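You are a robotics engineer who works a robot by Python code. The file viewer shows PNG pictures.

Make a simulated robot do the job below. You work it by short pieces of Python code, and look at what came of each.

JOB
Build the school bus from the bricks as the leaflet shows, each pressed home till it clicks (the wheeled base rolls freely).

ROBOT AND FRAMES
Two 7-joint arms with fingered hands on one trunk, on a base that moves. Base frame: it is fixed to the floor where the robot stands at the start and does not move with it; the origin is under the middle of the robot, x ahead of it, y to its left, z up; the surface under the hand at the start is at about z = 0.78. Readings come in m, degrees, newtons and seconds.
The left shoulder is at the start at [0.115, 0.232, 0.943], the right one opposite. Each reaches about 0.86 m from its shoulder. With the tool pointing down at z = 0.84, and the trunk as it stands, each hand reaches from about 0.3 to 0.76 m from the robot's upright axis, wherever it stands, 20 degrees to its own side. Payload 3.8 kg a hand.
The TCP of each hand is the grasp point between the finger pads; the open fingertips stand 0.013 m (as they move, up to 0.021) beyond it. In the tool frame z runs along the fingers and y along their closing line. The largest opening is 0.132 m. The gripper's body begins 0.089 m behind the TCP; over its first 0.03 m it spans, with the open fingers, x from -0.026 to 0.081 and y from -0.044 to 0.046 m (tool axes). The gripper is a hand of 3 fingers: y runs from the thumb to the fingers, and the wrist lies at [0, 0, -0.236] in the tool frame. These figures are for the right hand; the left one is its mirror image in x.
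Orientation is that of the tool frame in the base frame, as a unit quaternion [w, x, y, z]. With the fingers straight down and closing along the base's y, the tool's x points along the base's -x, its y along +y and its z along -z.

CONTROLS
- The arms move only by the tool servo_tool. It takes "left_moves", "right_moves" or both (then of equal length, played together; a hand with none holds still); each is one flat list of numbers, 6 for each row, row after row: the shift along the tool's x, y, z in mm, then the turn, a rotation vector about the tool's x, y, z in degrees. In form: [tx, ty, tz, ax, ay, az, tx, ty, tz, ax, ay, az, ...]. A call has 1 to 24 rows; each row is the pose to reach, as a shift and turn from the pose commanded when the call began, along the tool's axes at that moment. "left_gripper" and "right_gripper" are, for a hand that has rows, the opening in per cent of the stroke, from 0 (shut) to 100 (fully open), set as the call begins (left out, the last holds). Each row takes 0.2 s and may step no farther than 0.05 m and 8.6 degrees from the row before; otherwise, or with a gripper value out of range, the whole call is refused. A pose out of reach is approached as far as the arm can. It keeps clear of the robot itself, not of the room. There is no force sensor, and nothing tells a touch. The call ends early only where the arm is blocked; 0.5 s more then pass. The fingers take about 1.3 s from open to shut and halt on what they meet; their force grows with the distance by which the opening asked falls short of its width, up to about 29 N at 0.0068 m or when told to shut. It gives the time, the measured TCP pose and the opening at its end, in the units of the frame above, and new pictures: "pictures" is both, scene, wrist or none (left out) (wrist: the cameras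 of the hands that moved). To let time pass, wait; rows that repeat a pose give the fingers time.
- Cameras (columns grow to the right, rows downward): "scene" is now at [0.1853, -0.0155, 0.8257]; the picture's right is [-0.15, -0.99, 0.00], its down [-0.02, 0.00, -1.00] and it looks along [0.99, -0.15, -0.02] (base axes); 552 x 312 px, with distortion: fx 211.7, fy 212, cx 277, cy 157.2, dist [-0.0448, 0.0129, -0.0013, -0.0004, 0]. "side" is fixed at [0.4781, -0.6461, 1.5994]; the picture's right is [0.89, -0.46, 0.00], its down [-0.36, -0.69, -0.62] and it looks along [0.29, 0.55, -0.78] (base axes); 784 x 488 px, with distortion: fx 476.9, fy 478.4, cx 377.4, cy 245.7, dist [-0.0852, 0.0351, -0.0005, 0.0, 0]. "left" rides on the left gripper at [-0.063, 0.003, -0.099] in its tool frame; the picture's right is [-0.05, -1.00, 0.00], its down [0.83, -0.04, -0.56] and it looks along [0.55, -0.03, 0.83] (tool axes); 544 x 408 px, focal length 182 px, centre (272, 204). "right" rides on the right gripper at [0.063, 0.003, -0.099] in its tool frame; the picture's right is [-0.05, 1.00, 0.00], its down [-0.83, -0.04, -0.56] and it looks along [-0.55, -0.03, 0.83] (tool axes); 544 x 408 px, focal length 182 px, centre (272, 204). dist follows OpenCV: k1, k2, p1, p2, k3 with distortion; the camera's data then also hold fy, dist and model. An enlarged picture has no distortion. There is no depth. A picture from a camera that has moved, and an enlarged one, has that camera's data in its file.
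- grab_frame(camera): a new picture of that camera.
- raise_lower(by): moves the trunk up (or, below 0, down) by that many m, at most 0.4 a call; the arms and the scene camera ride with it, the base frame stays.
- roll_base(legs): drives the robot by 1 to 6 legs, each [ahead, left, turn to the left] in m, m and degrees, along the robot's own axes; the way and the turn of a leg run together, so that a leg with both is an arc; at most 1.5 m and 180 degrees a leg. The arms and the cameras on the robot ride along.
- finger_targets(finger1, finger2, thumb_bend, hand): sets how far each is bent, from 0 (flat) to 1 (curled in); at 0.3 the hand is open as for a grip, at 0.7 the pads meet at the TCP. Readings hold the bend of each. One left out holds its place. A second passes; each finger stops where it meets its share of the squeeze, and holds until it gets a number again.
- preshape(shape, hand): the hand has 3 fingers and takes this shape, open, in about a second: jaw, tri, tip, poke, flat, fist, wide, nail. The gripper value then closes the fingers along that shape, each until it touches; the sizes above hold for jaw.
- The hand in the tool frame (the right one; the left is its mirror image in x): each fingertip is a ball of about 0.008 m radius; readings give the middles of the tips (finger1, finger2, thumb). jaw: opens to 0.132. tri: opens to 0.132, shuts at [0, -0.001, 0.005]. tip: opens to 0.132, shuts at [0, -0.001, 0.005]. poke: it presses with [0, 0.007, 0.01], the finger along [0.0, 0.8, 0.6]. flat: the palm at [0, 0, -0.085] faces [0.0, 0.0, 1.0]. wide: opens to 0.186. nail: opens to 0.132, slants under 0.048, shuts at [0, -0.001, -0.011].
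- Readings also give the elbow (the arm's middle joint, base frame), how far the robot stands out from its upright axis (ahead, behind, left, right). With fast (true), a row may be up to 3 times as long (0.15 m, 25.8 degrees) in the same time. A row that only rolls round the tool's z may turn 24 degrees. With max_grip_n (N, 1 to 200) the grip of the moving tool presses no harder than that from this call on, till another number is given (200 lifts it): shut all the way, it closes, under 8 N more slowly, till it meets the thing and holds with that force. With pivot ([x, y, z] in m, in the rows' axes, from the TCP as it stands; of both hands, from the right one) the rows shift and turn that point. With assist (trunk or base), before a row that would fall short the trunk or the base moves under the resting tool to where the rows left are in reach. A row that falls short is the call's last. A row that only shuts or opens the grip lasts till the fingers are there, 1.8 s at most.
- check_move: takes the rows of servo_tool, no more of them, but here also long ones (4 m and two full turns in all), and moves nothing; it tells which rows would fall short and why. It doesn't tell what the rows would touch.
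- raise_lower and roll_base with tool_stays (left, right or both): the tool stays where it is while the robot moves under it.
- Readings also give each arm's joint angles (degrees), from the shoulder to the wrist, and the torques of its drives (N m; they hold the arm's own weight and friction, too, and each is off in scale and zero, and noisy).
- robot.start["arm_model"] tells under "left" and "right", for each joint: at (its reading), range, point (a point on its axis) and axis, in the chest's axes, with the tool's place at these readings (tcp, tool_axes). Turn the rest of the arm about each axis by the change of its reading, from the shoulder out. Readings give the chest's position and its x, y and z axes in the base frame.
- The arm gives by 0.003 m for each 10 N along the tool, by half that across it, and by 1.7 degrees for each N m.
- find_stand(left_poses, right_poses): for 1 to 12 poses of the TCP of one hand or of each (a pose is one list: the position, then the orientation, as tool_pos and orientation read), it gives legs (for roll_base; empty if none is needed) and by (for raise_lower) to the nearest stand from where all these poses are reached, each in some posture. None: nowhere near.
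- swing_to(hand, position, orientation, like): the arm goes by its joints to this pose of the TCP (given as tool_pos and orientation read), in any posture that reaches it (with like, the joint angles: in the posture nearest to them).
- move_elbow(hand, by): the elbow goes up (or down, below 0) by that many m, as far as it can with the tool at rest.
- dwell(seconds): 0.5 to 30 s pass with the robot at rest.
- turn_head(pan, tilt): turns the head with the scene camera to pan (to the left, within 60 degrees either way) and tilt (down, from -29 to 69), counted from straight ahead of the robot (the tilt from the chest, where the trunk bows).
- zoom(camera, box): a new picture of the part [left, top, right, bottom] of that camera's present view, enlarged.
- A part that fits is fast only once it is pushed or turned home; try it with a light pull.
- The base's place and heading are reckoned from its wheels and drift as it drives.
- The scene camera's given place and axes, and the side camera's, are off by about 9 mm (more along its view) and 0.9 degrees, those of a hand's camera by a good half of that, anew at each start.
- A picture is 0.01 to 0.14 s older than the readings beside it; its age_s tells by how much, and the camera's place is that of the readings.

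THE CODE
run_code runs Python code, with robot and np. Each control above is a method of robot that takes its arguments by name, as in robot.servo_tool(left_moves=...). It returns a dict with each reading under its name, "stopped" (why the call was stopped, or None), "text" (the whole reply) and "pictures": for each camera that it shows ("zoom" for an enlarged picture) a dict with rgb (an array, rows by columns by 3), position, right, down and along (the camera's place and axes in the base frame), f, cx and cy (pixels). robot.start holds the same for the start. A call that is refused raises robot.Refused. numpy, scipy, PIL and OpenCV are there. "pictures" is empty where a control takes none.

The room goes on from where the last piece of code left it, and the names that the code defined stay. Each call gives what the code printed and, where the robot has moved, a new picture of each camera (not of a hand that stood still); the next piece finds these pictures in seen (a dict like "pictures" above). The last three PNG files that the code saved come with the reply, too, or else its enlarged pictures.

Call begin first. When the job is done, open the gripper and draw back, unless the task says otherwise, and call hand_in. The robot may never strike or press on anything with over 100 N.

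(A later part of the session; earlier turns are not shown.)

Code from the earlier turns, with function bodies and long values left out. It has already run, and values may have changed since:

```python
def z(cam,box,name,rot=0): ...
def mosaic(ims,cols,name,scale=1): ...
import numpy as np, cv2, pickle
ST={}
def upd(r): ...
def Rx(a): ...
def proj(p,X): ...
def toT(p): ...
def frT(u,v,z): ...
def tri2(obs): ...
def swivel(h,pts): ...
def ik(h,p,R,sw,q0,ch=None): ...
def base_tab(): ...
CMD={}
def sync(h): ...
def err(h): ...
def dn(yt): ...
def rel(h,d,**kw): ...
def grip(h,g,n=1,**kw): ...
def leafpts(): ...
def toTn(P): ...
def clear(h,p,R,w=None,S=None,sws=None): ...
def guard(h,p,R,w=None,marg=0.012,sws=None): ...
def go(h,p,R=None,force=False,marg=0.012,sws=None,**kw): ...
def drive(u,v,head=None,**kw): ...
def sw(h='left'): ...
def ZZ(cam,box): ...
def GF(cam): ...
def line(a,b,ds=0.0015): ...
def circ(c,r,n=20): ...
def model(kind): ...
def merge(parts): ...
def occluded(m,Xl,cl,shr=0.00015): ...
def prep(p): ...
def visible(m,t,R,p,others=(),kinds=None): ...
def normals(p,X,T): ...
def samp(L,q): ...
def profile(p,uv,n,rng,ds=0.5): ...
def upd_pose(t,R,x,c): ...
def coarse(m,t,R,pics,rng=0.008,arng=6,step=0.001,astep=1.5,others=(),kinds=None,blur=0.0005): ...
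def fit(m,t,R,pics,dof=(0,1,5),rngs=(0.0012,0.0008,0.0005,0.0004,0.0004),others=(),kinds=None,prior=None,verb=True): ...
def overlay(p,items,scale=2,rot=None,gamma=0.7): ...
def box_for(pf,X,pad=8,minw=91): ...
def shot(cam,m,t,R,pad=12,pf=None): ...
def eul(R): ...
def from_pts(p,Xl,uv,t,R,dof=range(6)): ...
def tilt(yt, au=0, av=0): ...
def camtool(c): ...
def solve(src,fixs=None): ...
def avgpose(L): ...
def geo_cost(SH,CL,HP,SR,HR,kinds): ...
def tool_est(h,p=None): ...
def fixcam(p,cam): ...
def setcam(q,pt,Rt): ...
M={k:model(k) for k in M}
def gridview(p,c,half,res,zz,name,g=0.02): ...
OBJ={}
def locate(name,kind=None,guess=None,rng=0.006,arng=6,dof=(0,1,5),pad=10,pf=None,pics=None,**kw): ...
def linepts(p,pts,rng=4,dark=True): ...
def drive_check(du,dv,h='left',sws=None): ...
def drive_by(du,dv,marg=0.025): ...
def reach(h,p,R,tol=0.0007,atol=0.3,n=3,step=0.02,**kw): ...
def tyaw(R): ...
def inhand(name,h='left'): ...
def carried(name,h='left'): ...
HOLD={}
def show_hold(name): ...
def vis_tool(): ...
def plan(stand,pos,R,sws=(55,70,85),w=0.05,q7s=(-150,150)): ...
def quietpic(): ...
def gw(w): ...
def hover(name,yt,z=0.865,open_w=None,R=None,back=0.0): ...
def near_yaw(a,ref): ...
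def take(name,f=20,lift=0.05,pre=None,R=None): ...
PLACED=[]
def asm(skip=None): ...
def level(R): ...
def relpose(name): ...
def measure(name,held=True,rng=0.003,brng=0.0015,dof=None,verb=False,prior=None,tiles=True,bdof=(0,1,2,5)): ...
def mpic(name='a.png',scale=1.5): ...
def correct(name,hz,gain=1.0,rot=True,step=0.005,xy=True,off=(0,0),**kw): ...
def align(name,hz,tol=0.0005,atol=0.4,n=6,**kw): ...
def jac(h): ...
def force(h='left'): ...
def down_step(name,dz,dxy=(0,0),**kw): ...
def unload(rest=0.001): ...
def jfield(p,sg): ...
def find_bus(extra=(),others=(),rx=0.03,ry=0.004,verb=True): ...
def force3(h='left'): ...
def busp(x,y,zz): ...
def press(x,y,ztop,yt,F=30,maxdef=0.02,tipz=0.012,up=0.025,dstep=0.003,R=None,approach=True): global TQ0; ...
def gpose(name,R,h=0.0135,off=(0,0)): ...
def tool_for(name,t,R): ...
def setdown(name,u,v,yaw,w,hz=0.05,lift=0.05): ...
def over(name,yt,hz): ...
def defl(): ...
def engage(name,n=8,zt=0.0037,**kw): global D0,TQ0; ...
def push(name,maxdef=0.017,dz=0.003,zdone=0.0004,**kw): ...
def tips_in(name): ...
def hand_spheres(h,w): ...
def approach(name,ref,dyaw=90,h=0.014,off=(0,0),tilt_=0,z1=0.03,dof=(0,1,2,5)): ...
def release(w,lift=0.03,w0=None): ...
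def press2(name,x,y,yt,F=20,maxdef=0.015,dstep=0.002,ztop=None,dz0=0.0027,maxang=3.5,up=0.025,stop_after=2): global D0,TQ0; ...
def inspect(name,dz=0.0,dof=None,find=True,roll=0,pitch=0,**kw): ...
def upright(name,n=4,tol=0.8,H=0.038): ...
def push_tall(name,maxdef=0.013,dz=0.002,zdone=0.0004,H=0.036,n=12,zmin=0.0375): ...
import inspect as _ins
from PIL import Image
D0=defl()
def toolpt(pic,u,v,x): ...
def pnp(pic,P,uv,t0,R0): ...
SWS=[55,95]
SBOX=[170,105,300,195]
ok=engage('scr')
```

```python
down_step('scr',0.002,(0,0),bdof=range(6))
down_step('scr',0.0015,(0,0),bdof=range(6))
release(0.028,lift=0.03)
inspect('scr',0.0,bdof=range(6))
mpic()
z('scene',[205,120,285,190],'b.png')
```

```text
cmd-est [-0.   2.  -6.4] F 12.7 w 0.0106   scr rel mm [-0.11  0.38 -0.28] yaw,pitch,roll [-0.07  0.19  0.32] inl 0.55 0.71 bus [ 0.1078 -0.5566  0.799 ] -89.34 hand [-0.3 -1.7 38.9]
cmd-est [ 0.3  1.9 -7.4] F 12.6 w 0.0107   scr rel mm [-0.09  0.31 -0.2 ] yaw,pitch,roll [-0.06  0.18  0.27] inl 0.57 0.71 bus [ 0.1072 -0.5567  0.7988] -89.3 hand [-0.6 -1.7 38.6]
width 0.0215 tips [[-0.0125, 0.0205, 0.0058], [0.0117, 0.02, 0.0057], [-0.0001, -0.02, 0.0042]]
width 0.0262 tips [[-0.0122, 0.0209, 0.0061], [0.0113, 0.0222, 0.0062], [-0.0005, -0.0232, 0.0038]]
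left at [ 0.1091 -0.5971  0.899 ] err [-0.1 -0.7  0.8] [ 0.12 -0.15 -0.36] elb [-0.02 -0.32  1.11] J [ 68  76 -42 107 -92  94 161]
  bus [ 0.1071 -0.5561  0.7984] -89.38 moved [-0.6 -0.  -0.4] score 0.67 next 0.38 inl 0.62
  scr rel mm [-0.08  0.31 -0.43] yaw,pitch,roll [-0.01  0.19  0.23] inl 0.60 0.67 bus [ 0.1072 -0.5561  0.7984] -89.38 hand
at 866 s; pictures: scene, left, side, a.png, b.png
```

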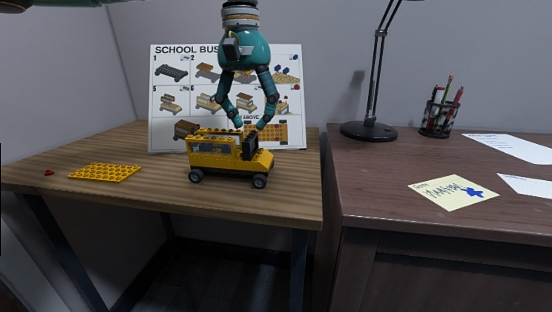

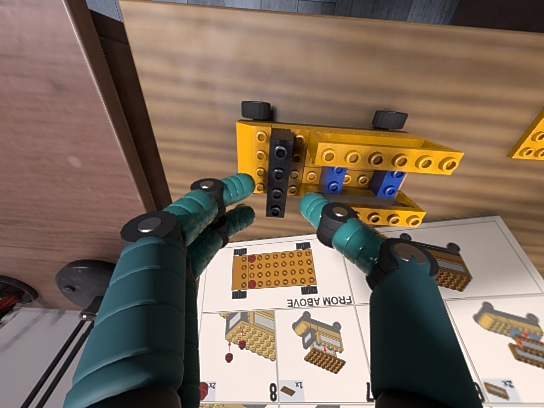

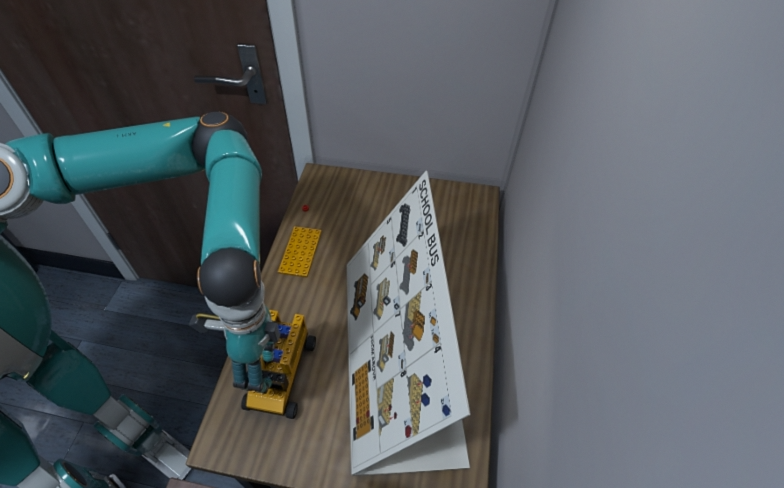

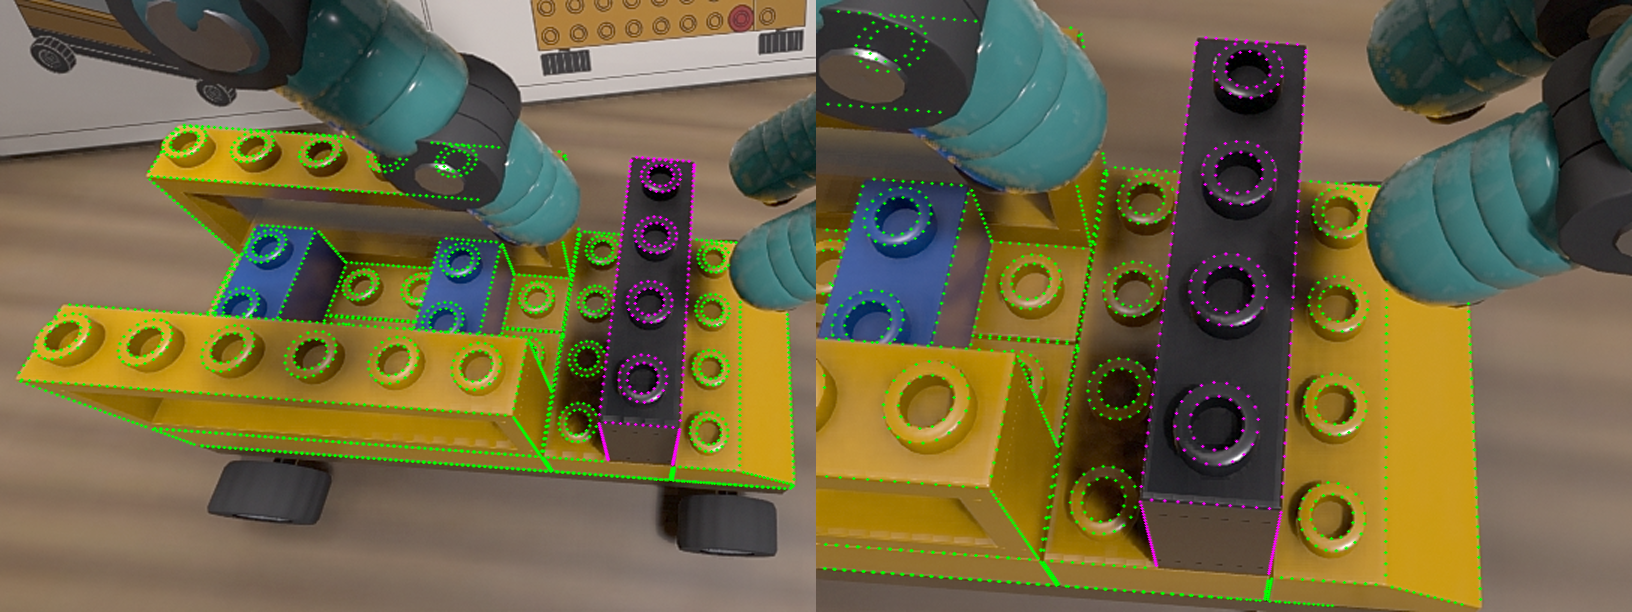

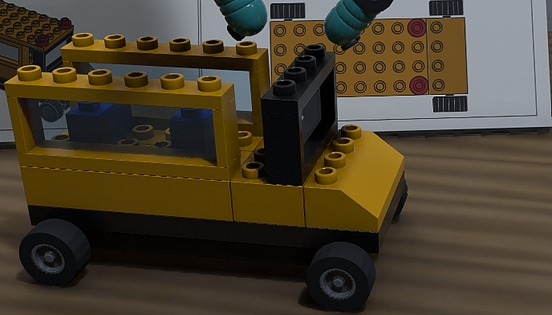

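```python
PLACED.append('scr')
go('left',frT(0.10,-0.58,0.95),dn(178),sws=SWS)
go('left',frT(0.06,-0.46,0.95),dn(90),sws=SWS)
go('left',frT(0.06,-0.33,0.92),dn(90),sws=[55,90],hold=2)
p=GF('scene');print(base_tab())
z('scene',[262,53,306,88],'a.png')
z('scene',[150,86,232,120],'b.png')
z('scene',[226,84,308,118],'c.png')
```

```text
left at [ 0.1017 -0.5803  0.9515] err [ 1.2 -1.3  1.5] [-0.18  0.18 -0.25] elb [-0.02 -0.31  1.13] J [ 72  80 -40 109 -88 100 159]
left at [ 0.0633 -0.4598  0.9491] err [ 2.8 -1.8 -0.9] [-0.31  0.1  -0.12] elb [-0.13 -0.23  1.24] J [ 49 110 -32 119 -74  79  56]
left at [ 0.0605 -0.3273  0.9203] err [2.  1.9 0.3] [-0.26  0.26  0.03] elb [-0.18 -0.24  1.3 ] J [ 47 128 -56 113 -62  58  26]
(np.float64(-0.4476), np.float64(-0.6823), -24.5)
at 872 s; pictures: scene, left, side, a.png, b.png, c.png
```

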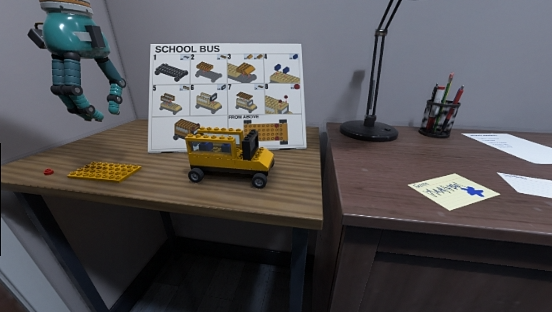

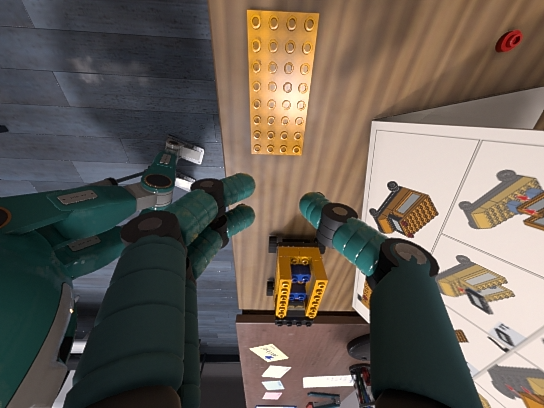

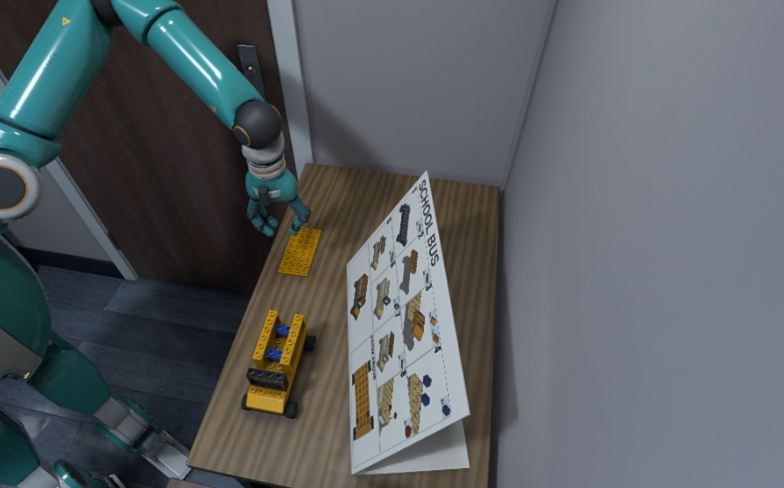

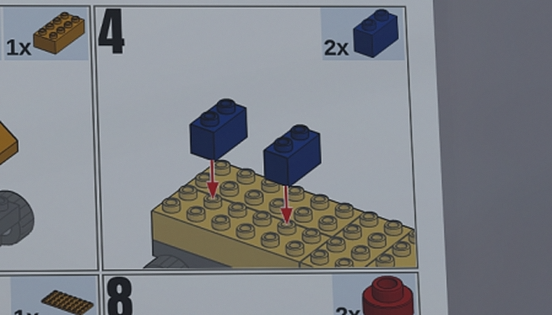

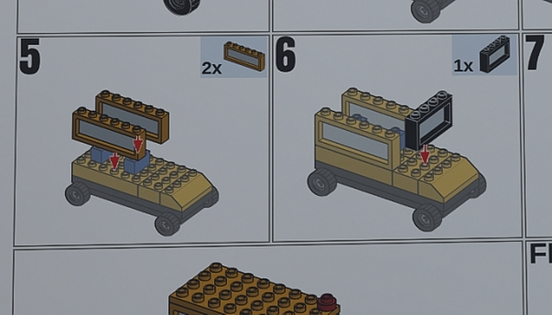

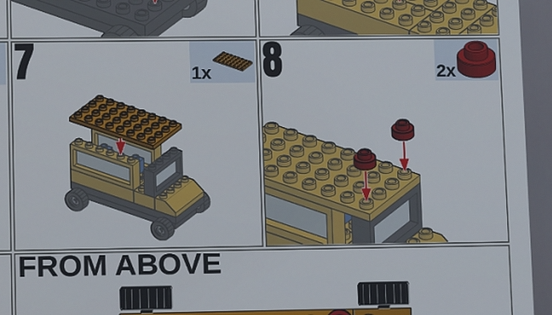

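```python
cam=toT(GF('scene')['position']);print(cam)
hd=np.degrees(np.arctan2(-0.45-cam[1],0.08-cam[0]));print(hd)
go('left',frT(0.08,-0.45,float(min(cam[2],1.0))),dn(hd),sws=[55,95],hold=2)
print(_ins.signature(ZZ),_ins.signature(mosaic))
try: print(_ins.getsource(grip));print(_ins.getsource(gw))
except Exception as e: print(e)
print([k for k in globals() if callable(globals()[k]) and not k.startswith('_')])
```

```text
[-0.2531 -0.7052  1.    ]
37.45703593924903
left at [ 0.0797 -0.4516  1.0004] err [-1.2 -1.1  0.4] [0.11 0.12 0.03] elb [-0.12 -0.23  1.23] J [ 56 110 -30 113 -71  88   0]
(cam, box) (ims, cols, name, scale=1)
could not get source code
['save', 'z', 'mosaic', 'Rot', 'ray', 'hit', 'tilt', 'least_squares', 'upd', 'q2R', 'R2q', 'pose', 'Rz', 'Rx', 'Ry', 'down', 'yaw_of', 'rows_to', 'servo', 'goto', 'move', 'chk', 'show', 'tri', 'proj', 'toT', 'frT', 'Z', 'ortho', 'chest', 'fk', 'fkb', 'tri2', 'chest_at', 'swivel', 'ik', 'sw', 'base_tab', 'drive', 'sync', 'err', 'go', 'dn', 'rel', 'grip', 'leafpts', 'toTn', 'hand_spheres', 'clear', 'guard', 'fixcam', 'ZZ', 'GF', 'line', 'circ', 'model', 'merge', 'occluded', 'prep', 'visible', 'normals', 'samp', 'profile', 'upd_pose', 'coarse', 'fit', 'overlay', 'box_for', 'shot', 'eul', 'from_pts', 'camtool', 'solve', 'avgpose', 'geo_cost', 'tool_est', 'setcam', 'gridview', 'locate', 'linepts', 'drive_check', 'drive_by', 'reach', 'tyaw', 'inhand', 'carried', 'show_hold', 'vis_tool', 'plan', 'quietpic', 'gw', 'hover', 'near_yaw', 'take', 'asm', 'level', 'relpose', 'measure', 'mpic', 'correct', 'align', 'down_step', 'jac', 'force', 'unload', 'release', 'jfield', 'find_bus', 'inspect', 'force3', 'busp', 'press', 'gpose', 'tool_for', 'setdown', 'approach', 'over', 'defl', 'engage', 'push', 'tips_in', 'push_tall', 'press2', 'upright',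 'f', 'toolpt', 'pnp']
at 875 s; pictures: scene, left, side
```

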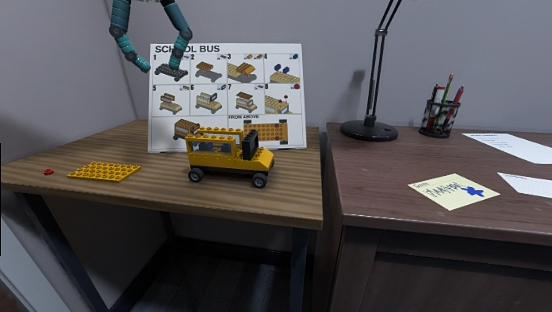

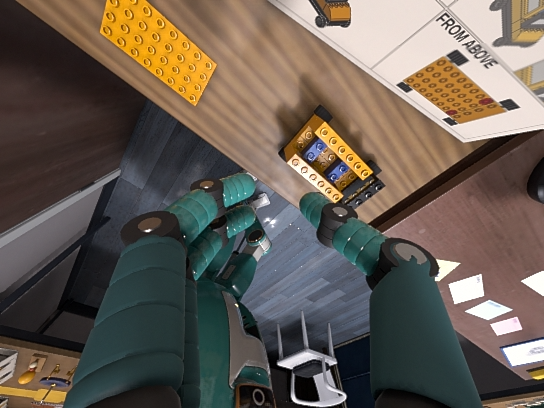

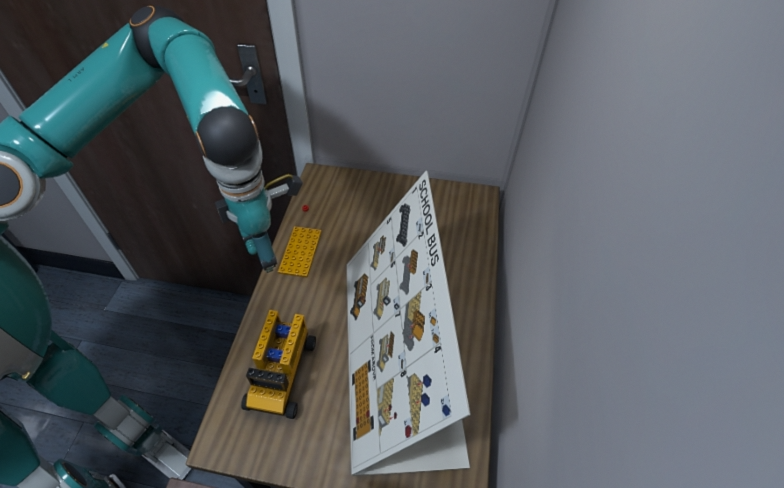

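```python
hd=np.degrees(np.arctan2(-0.35-cam[1],0.05-cam[0]))
go('left',frT(0.05,-0.35,1.0),dn(hd),sws=[55,90],hold=2)
def shape(s):
    r=robot.preshape(shape=s,hand='left');upd(r);print(s,r['stopped'],ST['left_width']);return r
def sidepic(lbl,hw=30):
    p=GF('scene');c=proj(p,tool_est('left')[0]);c=np.ravel(c)
    box=[int(c[0]-hw*1.77),int(c[1]-hw*1.2),int(c[0]+hw*1.77),int(c[1]+hw*0.8)]
    q=ZZ('scene',box);im=Image.fromarray(q['rgb']);from PIL import ImageDraw
    ImageDraw.Draw(im).text((5,5),lbl+' w=%.4f'%ST['left_width'],fill=(255,255,0));SP[lbl]=(q,dict(ST));return im
SP={};ims=[]
for w in (0.128,0.062):
    grip('left',gw(w),max_grip_n=20);ims.append(sidepic('jaw%d'%(w*1000)))
shape('nail')
for w in (0.062,0.045,0.028,0.015):
    grip('left',gw(w));ims.append(sidepic('nail%d'%(w*1000)))
W,H=ims[0].size;mo=Image.new('RGB',(W*2,H*3))
for i,im in enumerate(ims): mo.paste(im,((i%2)*W,(i//2)*H))
mo.save('a.png')
```

```text
left at [ 0.0491 -0.3499  1.0001] err [-0.7  0.6  0.1] [-0.24  0.09 -0.21] elb [-0.22 -0.23  1.32] J [ 56 133 -51 114 -58  71 -12]
width 0.1266 tips [[-0.0116, 0.0716, 0.0049], [0.0119, 0.0714, 0.0043], [-0.0003, -0.0736, 0.0039]]
width 0.0622 tips [[-0.012, 0.0389, 0.005], [0.0123, 0.0375, 0.0055], [-0.0001, -0.0407, 0.0042]]
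nail None 0.1249
width 0.063 tips [[-0.0124, 0.0321, -0.002], [0.0115, 0.0324, -0.002], [0.0, -0.0314, -0.0011]]
width 0.0434 tips [[-0.0119, 0.0297, -0.0103], [0.0125, 0.0293, -0.0111], [-0.0005, -0.0327, -0.0124]]
width 0.0265 tips [[-0.0119, 0.0193, -0.0113], [0.0116, 0.0202, -0.0107], [0.0006, -0.022, -0.0131]]
width 0.0145 tips [[-0.0122, 0.0153, -0.0113], [0.0119, 0.0157, -0.0106], [0.0002, -0.0154, -0.0113]]
at 887 s; pictures: scene, left, side, a.png
```

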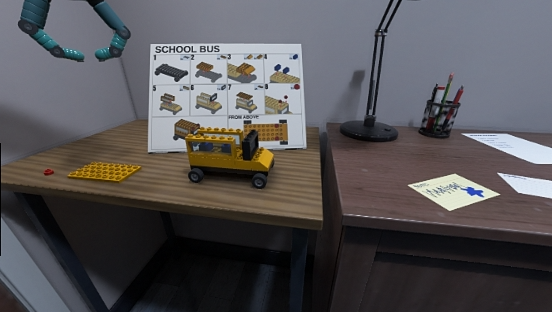

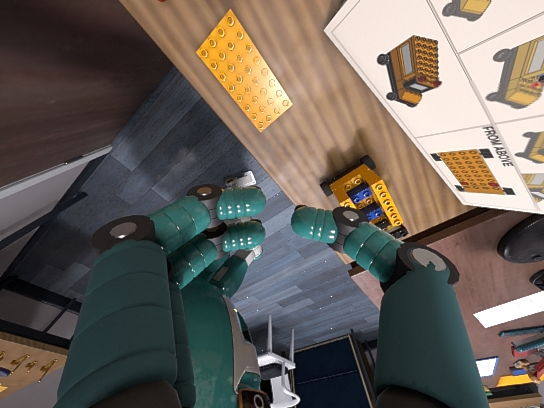

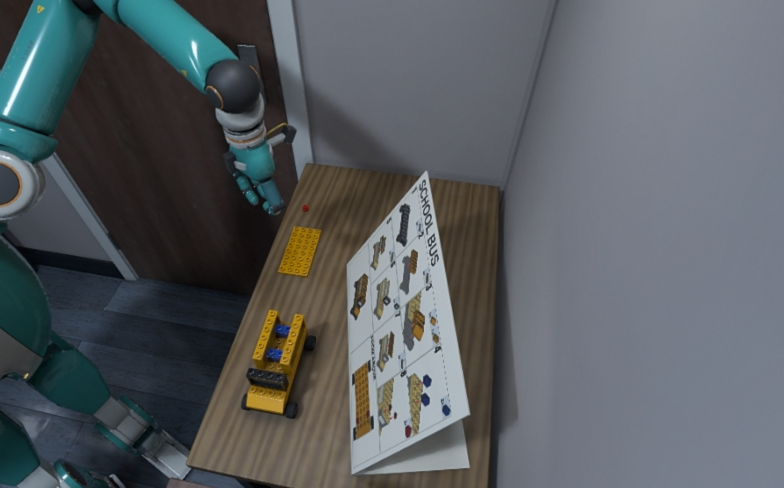

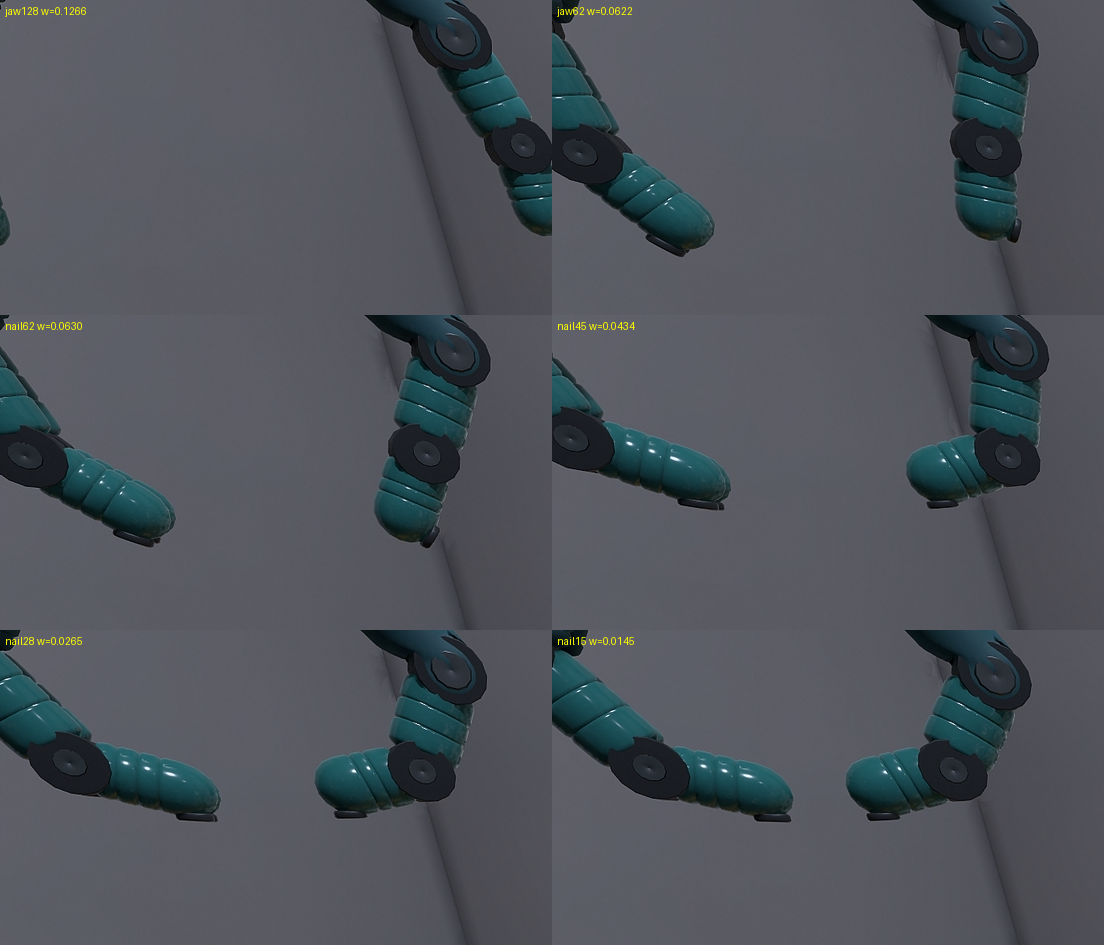

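```python
import cv2
from PIL import ImageDraw
pe,Re=tool_est('left')
def planeview(q,O,A,B,ar,br,s=10):
    aa,bb=np.meshgrid(np.arange(ar[0],ar[1],1/s),np.arange(br[0],br[1],1/s))
    P=O+aa[...,None]*A*0.001+bb[...,None]*B*0.001-np.array(q['position'])
    zc=P@np.array(q['along']);mx=(q['f']*(P@np.array(q['right']))/zc+q['cx']).astype(np.float32);my=(q.get('fy',q['f'])*(P@np.array(q['down']))/zc+q['cy']).astype(np.float32)
    im=Image.fromarray(cv2.remap(np.clip(q['rgb']*1.5,0,255).astype(np.uint8),mx,my,cv2.INTER_CUBIC));dr=ImageDraw.Draw(im)
    for a in range(int(np.ceil(ar[0]/10))*10,int(ar[1]),10): dr.line([((a-ar[0])*s,0),((a-ar[0])*s,im.size[1])],fill=(255,255,0),width=1);dr.text(((a-ar[0])*s+2,2),str(a),fill=(255,255,0))
    for b in range(int(np.ceil(br[0]/10))*10,int(br[1]),10): dr.line([(0,(b-br[0])*s),(im.size[0],(b-br[0])*s)],fill=(255,255,0),width=1);dr.text((2,(b-br[0])*s+2),str(b),fill=(255,255,0))
    return im
ims=[planeview(SP[k][0],pe+Re@[0.004,0,0],-Re[:,1],Re[:,2],(-60,62),(-25,20),s=8) for k in ['jaw62','nail62','nail45','nail15']]
W,H=ims[0].size;mo=Image.new('RGB',(W,H*4))
for i,im in enumerate(ims): mo.paste(im,(0,i*H))
mo.save('a.png')
```

```text
at 887 s; pictures: a.png
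```

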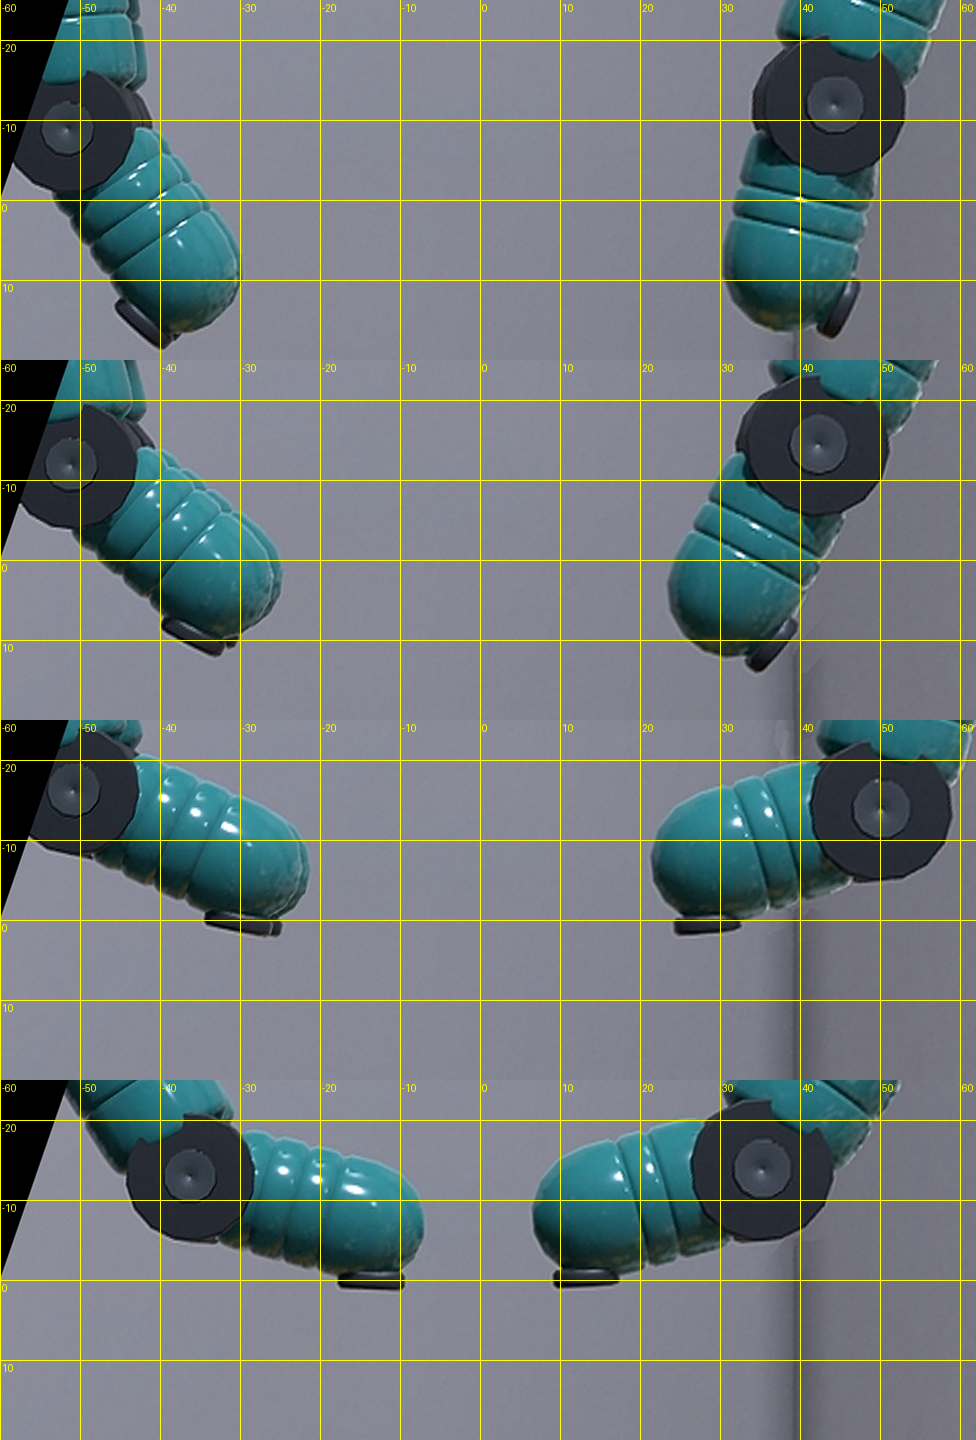

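```python
shape('jaw');grip('left',100)
sidepic('jaw100',hw=48);grip('left',gw(0.126));sidepic('jaw126',hw=48)
pe,Re=tool_est('left')
ims=[planeview(SP[k][0],pe+Re@[0.004,0,0.0034],-Re[:,1],Re[:,2],(-95,95),(-25,20),s=7) for k in ['jaw100','jaw126']]
W,H=ims[0].size;mo=Image.new('RGB',(W,H*2))
for i,im in enumerate(ims): mo.paste(im,(0,i*H))
mo.save('a.png')
```

```text
jaw None 0.1258
width 0.1311 tips [[-0.0113, 0.0737, 0.0048], [0.0119, 0.0749, 0.0053], [0.0002, -0.075, 0.0037]]
width 0.1223 tips [[-0.0119, 0.0708, 0.0053], [0.0115, 0.0701, 0.0049], [0.0, -0.0721, 0.0044]]
at 889 s; pictures: scene, left, side, a.png
```

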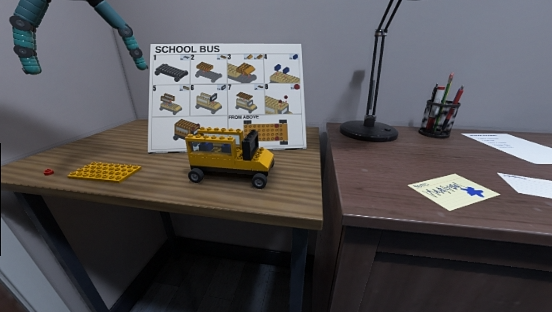

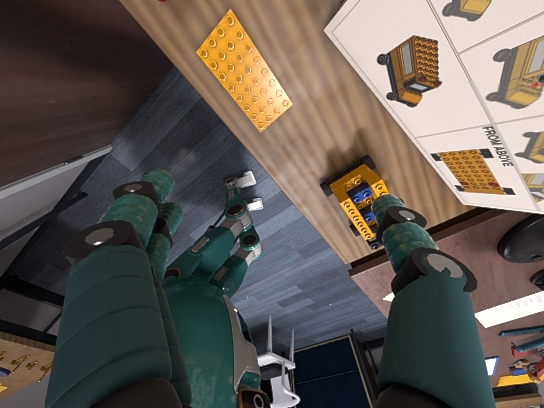

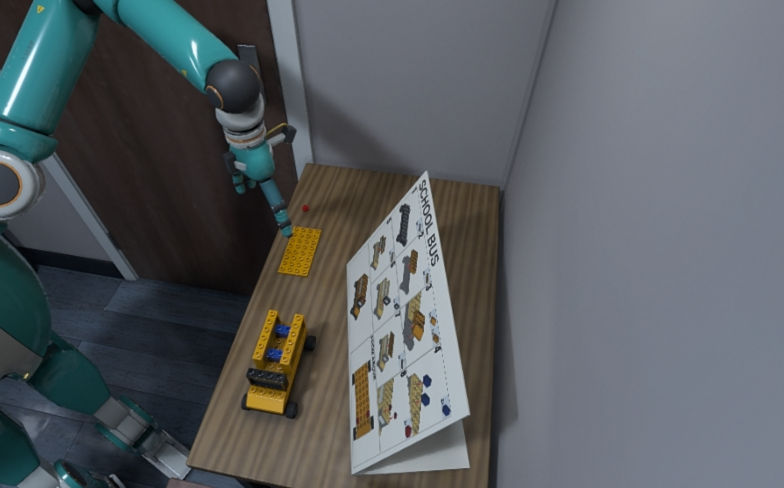

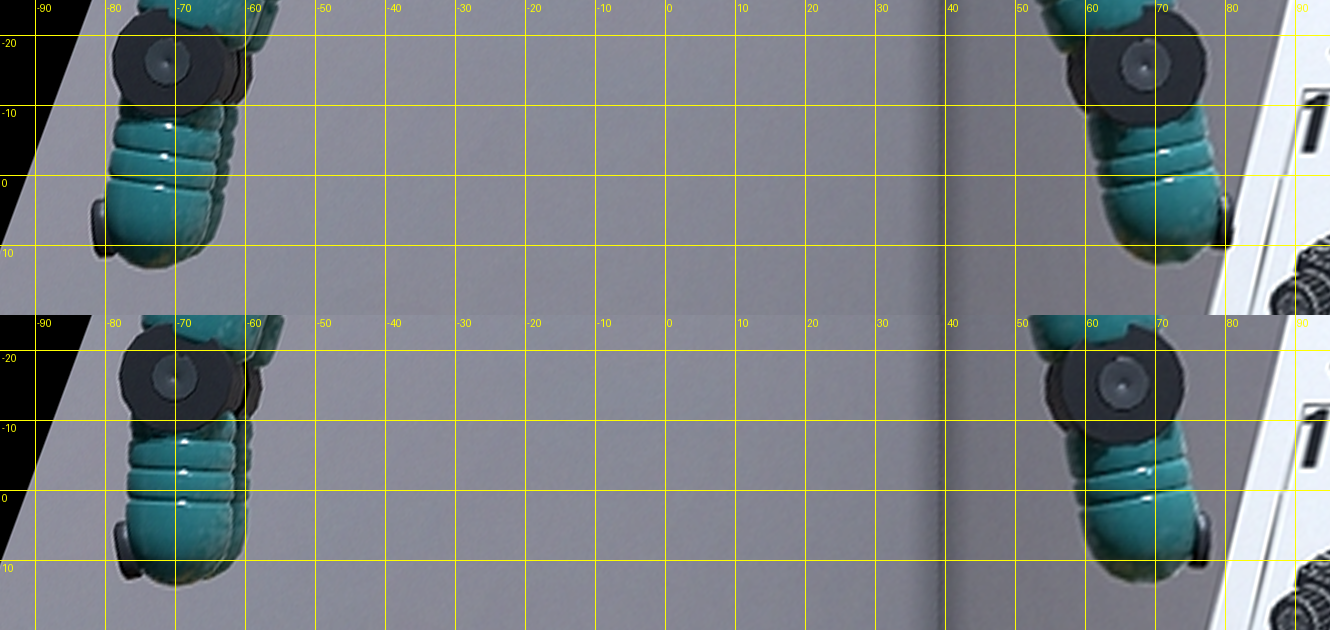

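```python
SWS=[50,90]
go('left',frT(0.062,-0.272,0.87),dn(1.5),sws=SWS,grip=100,hold=2)
locate('roof','roof',(0.062,-0.272,91.5),rng=0.006,arng=3)
im=approach('roof',1.5,dyaw=90,h=0.0175,z1=0.02);im.save('a.png')
print(sw())
```

```text
left at [ 0.0642 -0.2735  0.8693] err [ 0.9 -2.6 -0.7] [-0.11  0.03 -0.08] elb [-0.18 -0.22  1.27] J [ 54 124 -73 106 -65  53 -70]
fit roof n 962/1435 med 0.44 inl 0.55 sd(mm,mrad) [0.03 0.03 0.61]
   roof [ 0.0624 -0.2751  0.7793] [91.41  0.    0.  ]
fit roof n 1122/1435 med 0.14 inl 0.76 sd(mm,mrad) [0.03 0.02 0.07 0.42]
   roof [ 0.0627 -0.2752  0.7802] [91.42  0.    0.  ]
left at [ 0.0627 -0.2753  0.822 ] off [-0.  -0.2  0.2] 0.17 n 2 elb [-0.15 -0.22  1.25] J [ 51 119 -75 106 -69  47 -68]
fit roof n 1112/1435 med 0.16 inl 0.75 sd(mm,mrad) [0.03 0.02 0.05 0.46]
   roof [ 0.0634 -0.2753  0.7798] [91.35  0.    0.  ]
left at [ 0.0632 -0.2747  0.8036] off [0.2 0.7 1.3] 0.22 n 3 elb [-0.15 -0.22  1.24] J [ 50 116 -75 104 -70  45 -67]
fit roof n 1097/1429 med 0.20 inl 0.73 sd(mm,mrad) [0.03 0.03 0.05 0.51]
   roof [ 0.0633 -0.2752  0.7801] [91.33  0.    0.  ]
tips [array([ 74.9, -11.9,  18.8]), array([74.4, 11.9, 18.1]), array([-74.1,  -0.3,  19.3])] cmd-est [-0.3  0.6 -1.3]
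42.6
at 896 s; pictures: scene, left, side, a.png
```

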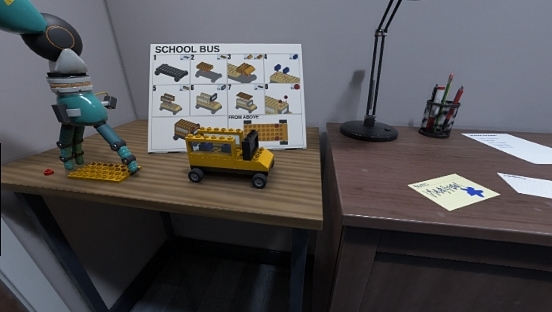

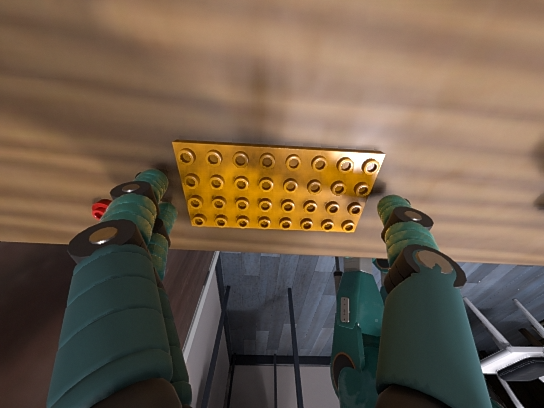

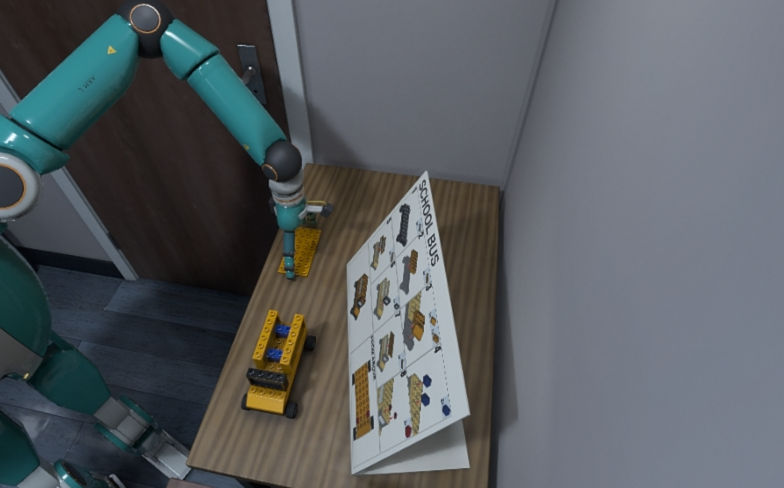

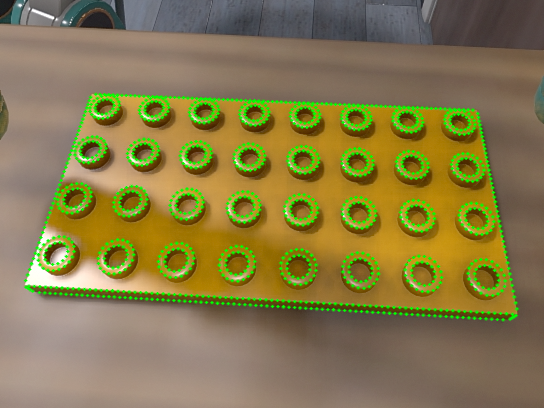

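```python
SWS=[40,80]
def tipsT(name):
    pe,Re=tool_est('left');_,t,R=OBJ[name];key=[k for k in ST if 'left' in k and 'tip' in k][0]
    T=ST[key];T=list(T.values()) if isinstance(T,dict) else T
    return np.array([R.T@(pe+Re@np.array(x)-t) for x in T])
print(tipsT('roof').round(4))
Rg=CMD['left'][1]
# level thumb and fingers: rotate about the tool's x
for s_ in (1,-1):
    Rn=Rg@Rx(0.35*s_)
    if (Rn@[0,-0.075,0])[2]<(Rg@[0,-0.075,0])[2]: Rg2=Rn
go('left',CMD['left'][0]+[0,0,-0.007],Rg2,step=0.002,hold=2,sws=SWS)
locate('roof',rng=0.001,arng=0,dof=range(6));tips_in('roof')
for i in range(4):
    T=tipsT('roof');h=T[:,2].mean()
    if h<0.0084 or defl()>0.003: break
    rel('left',[0,0,-min(0.002,h-0.008)],step=0.001,hold=2,sws=SWS,quiet=True)
    im=locate('roof',rng=0.001,arng=0,dof=range(6));tips_in('roof')
im.save('a.png');z('scene',[55,140,150,195],'b.png')
```

```text
[[ 0.0749 -0.0119  0.0188]
 [ 0.0744  0.0119  0.0181]
 [-0.0741 -0.0003  0.0193]]
left at [ 0.0624 -0.2755  0.7946] err [-0.9 -0.8 -0.7] [-0.26 -0.07  0.15] elb [-0.14 -0.22  1.24] J [ 49 115 -75 104 -72  44 -66]
fit roof n 1040/1417 med 0.20 inl 0.71 sd(mm,mrad) [0.04 0.03 0.05 1.32 1.43 0.72]
   roof [ 0.0628 -0.2756  0.78  ] [91.33  0.02  0.17]
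tips [array([ 74.6, -12.5,  10.7]), array([74.1, 11.3,  9.9]), array([-74.4,  -0.8,   9.9])] cmd-est [0.1 1.3 0.7]
fit roof n 1064/1414 med 0.20 inl 0.73 sd(mm,mrad) [0.04 0.03 0.05 1.27 1.42 0.71]
   roof [ 0.063  -0.2759  0.7793] [91.35 -0.02  0.24]
tips [array([ 74.5, -12.4,   9.7]), array([74.1, 11.4,  8.9]), array([-74.4,  -0.8,   9.1])] cmd-est [0.1 1.6 0.2]
fit roof n 1071/1414 med 0.21 inl 0.72 sd(mm,mrad) [0.04 0.03 0.05 1.25 1.38 0.71]
   roof [ 0.0628 -0.2754  0.7803] [91.32 -0.02  0.25]
tips [array([ 74.7, -13.1,   9.3]), array([74.2, 10.7,  8.5]), array([-74.2,  -1.5,   8.8])] cmd-est [-0.7  1.3 -1.6]
fit roof n 1058/1414 med 0.20 inl 0.72 sd(mm,mrad) [0.04 0.03 0.05 1.24 1.37 0.7 ]
   roof [ 0.0626 -0.2755  0.78  ] [91.29 -0.    0.28]
tips [array([ 74.4, -13.2,   9. ]), array([74. , 10.6,  8.1]), array([-74.5,  -1.5,   8.4])] cmd-est [-0.3  1.6 -1.8]
fit roof n 1063/1414 med 0.21 inl 0.73 sd(mm,mrad) [0.04 0.03 0.05 1.26 1.39 0.72]
   roof [ 0.0628 -0.2754  0.7797] [91.32 -0.04  0.31]
tips [array([ 74.3, -13.1,   8.8]), array([73.9, 10.7,  7.9]), array([-74.6,  -1.5,   8.2])] cmd-est [-0.5  1.7 -1.9]
at 901 s; pictures: scene, left, side, a.png, b.png
```

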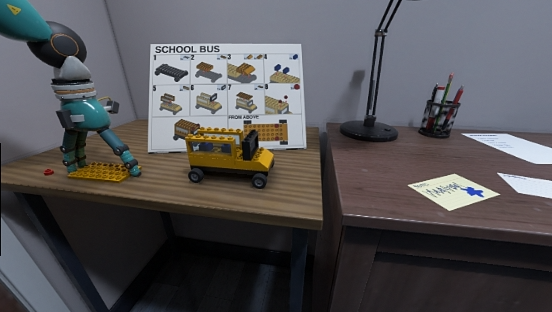

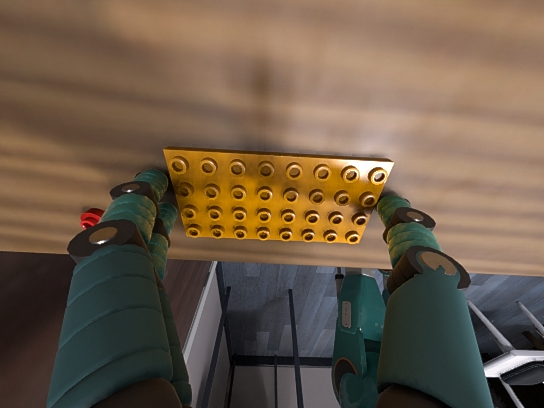

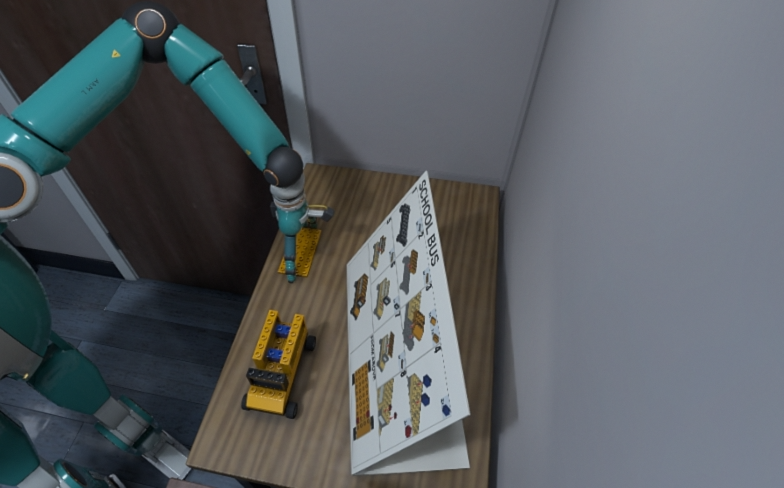

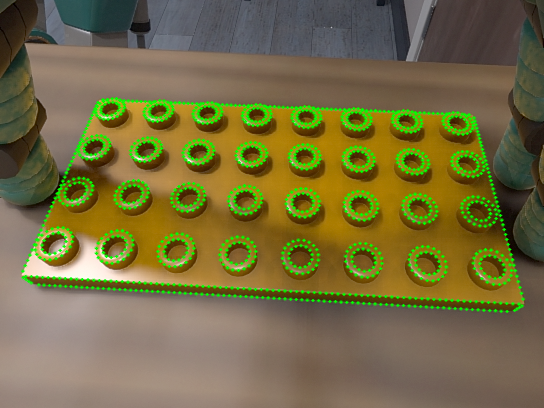

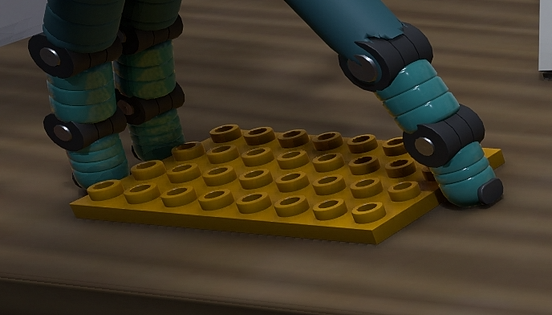

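```python
grip('left',0,n=2,max_grip_n=7)
locate('roof',rng=0.002,arng=0,dof=range(6));tips_in('roof');inhand('roof');show_hold('roof')
rel('left',[0,0,0.012],step=0.003,sws=SWS,hold=2)
carried('roof')
im=locate('roof',rng=0.002,arng=0,dof=range(6));tips_in('roof');inhand('roof');show_hold('roof');print(ST['left_width'])
im.save('a.png');z('scene',[55,135,150,190],'b.png')
```

```text
width 0.1238 tips [[-0.0116, 0.0702, 0.0043], [0.012, 0.0697, 0.0049], [-0.0002, -0.07, 0.0047]]
fit roof n 1043/1414 med 0.20 inl 0.71 sd(mm,mrad) [0.04 0.03 0.05 1.3  1.37 0.72]
   roof [ 0.0628 -0.2762  0.7798] [91.29 -0.06  0.29]
tips [array([ 70.7, -12.4,   9.2]), array([70.2, 11.2,  8.5]), array([-69.5,  -1.4,   8. ])] cmd-est [-0.2  1.8 -2.1]
   in hand roof [ 1.1 -0.5 13.1] [89.85  0.31  0.3 ]
left at [ 0.0639 -0.2742  0.804 ] err [ 1.1 -0.6  1.3] [-0.15 -0.1   0.15] elb [-0.15 -0.22  1.24] J [ 49 116 -75 104 -71  45 -66]
fit roof n 292/1371 med 0.16 inl 0.20 sd(mm,mrad) [0.08 0.07 0.12 3.91 4.06 1.35]
   roof [ 0.0648 -0.2748  0.7918] [91.99  0.71  0.02]
tips [array([ 61. , -10.9,   6.9]), array([61. , 11.9,  6.9]), array([-58.6,   2.2,   5.4])] cmd-est [-0.9 -0.2 -1.9]
   in hand roof [-1.6 -1.3 12.8] [90.51  1.21  0.13]
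0.1109
at 903 s; pictures: scene, left, side, a.png, b.png
```

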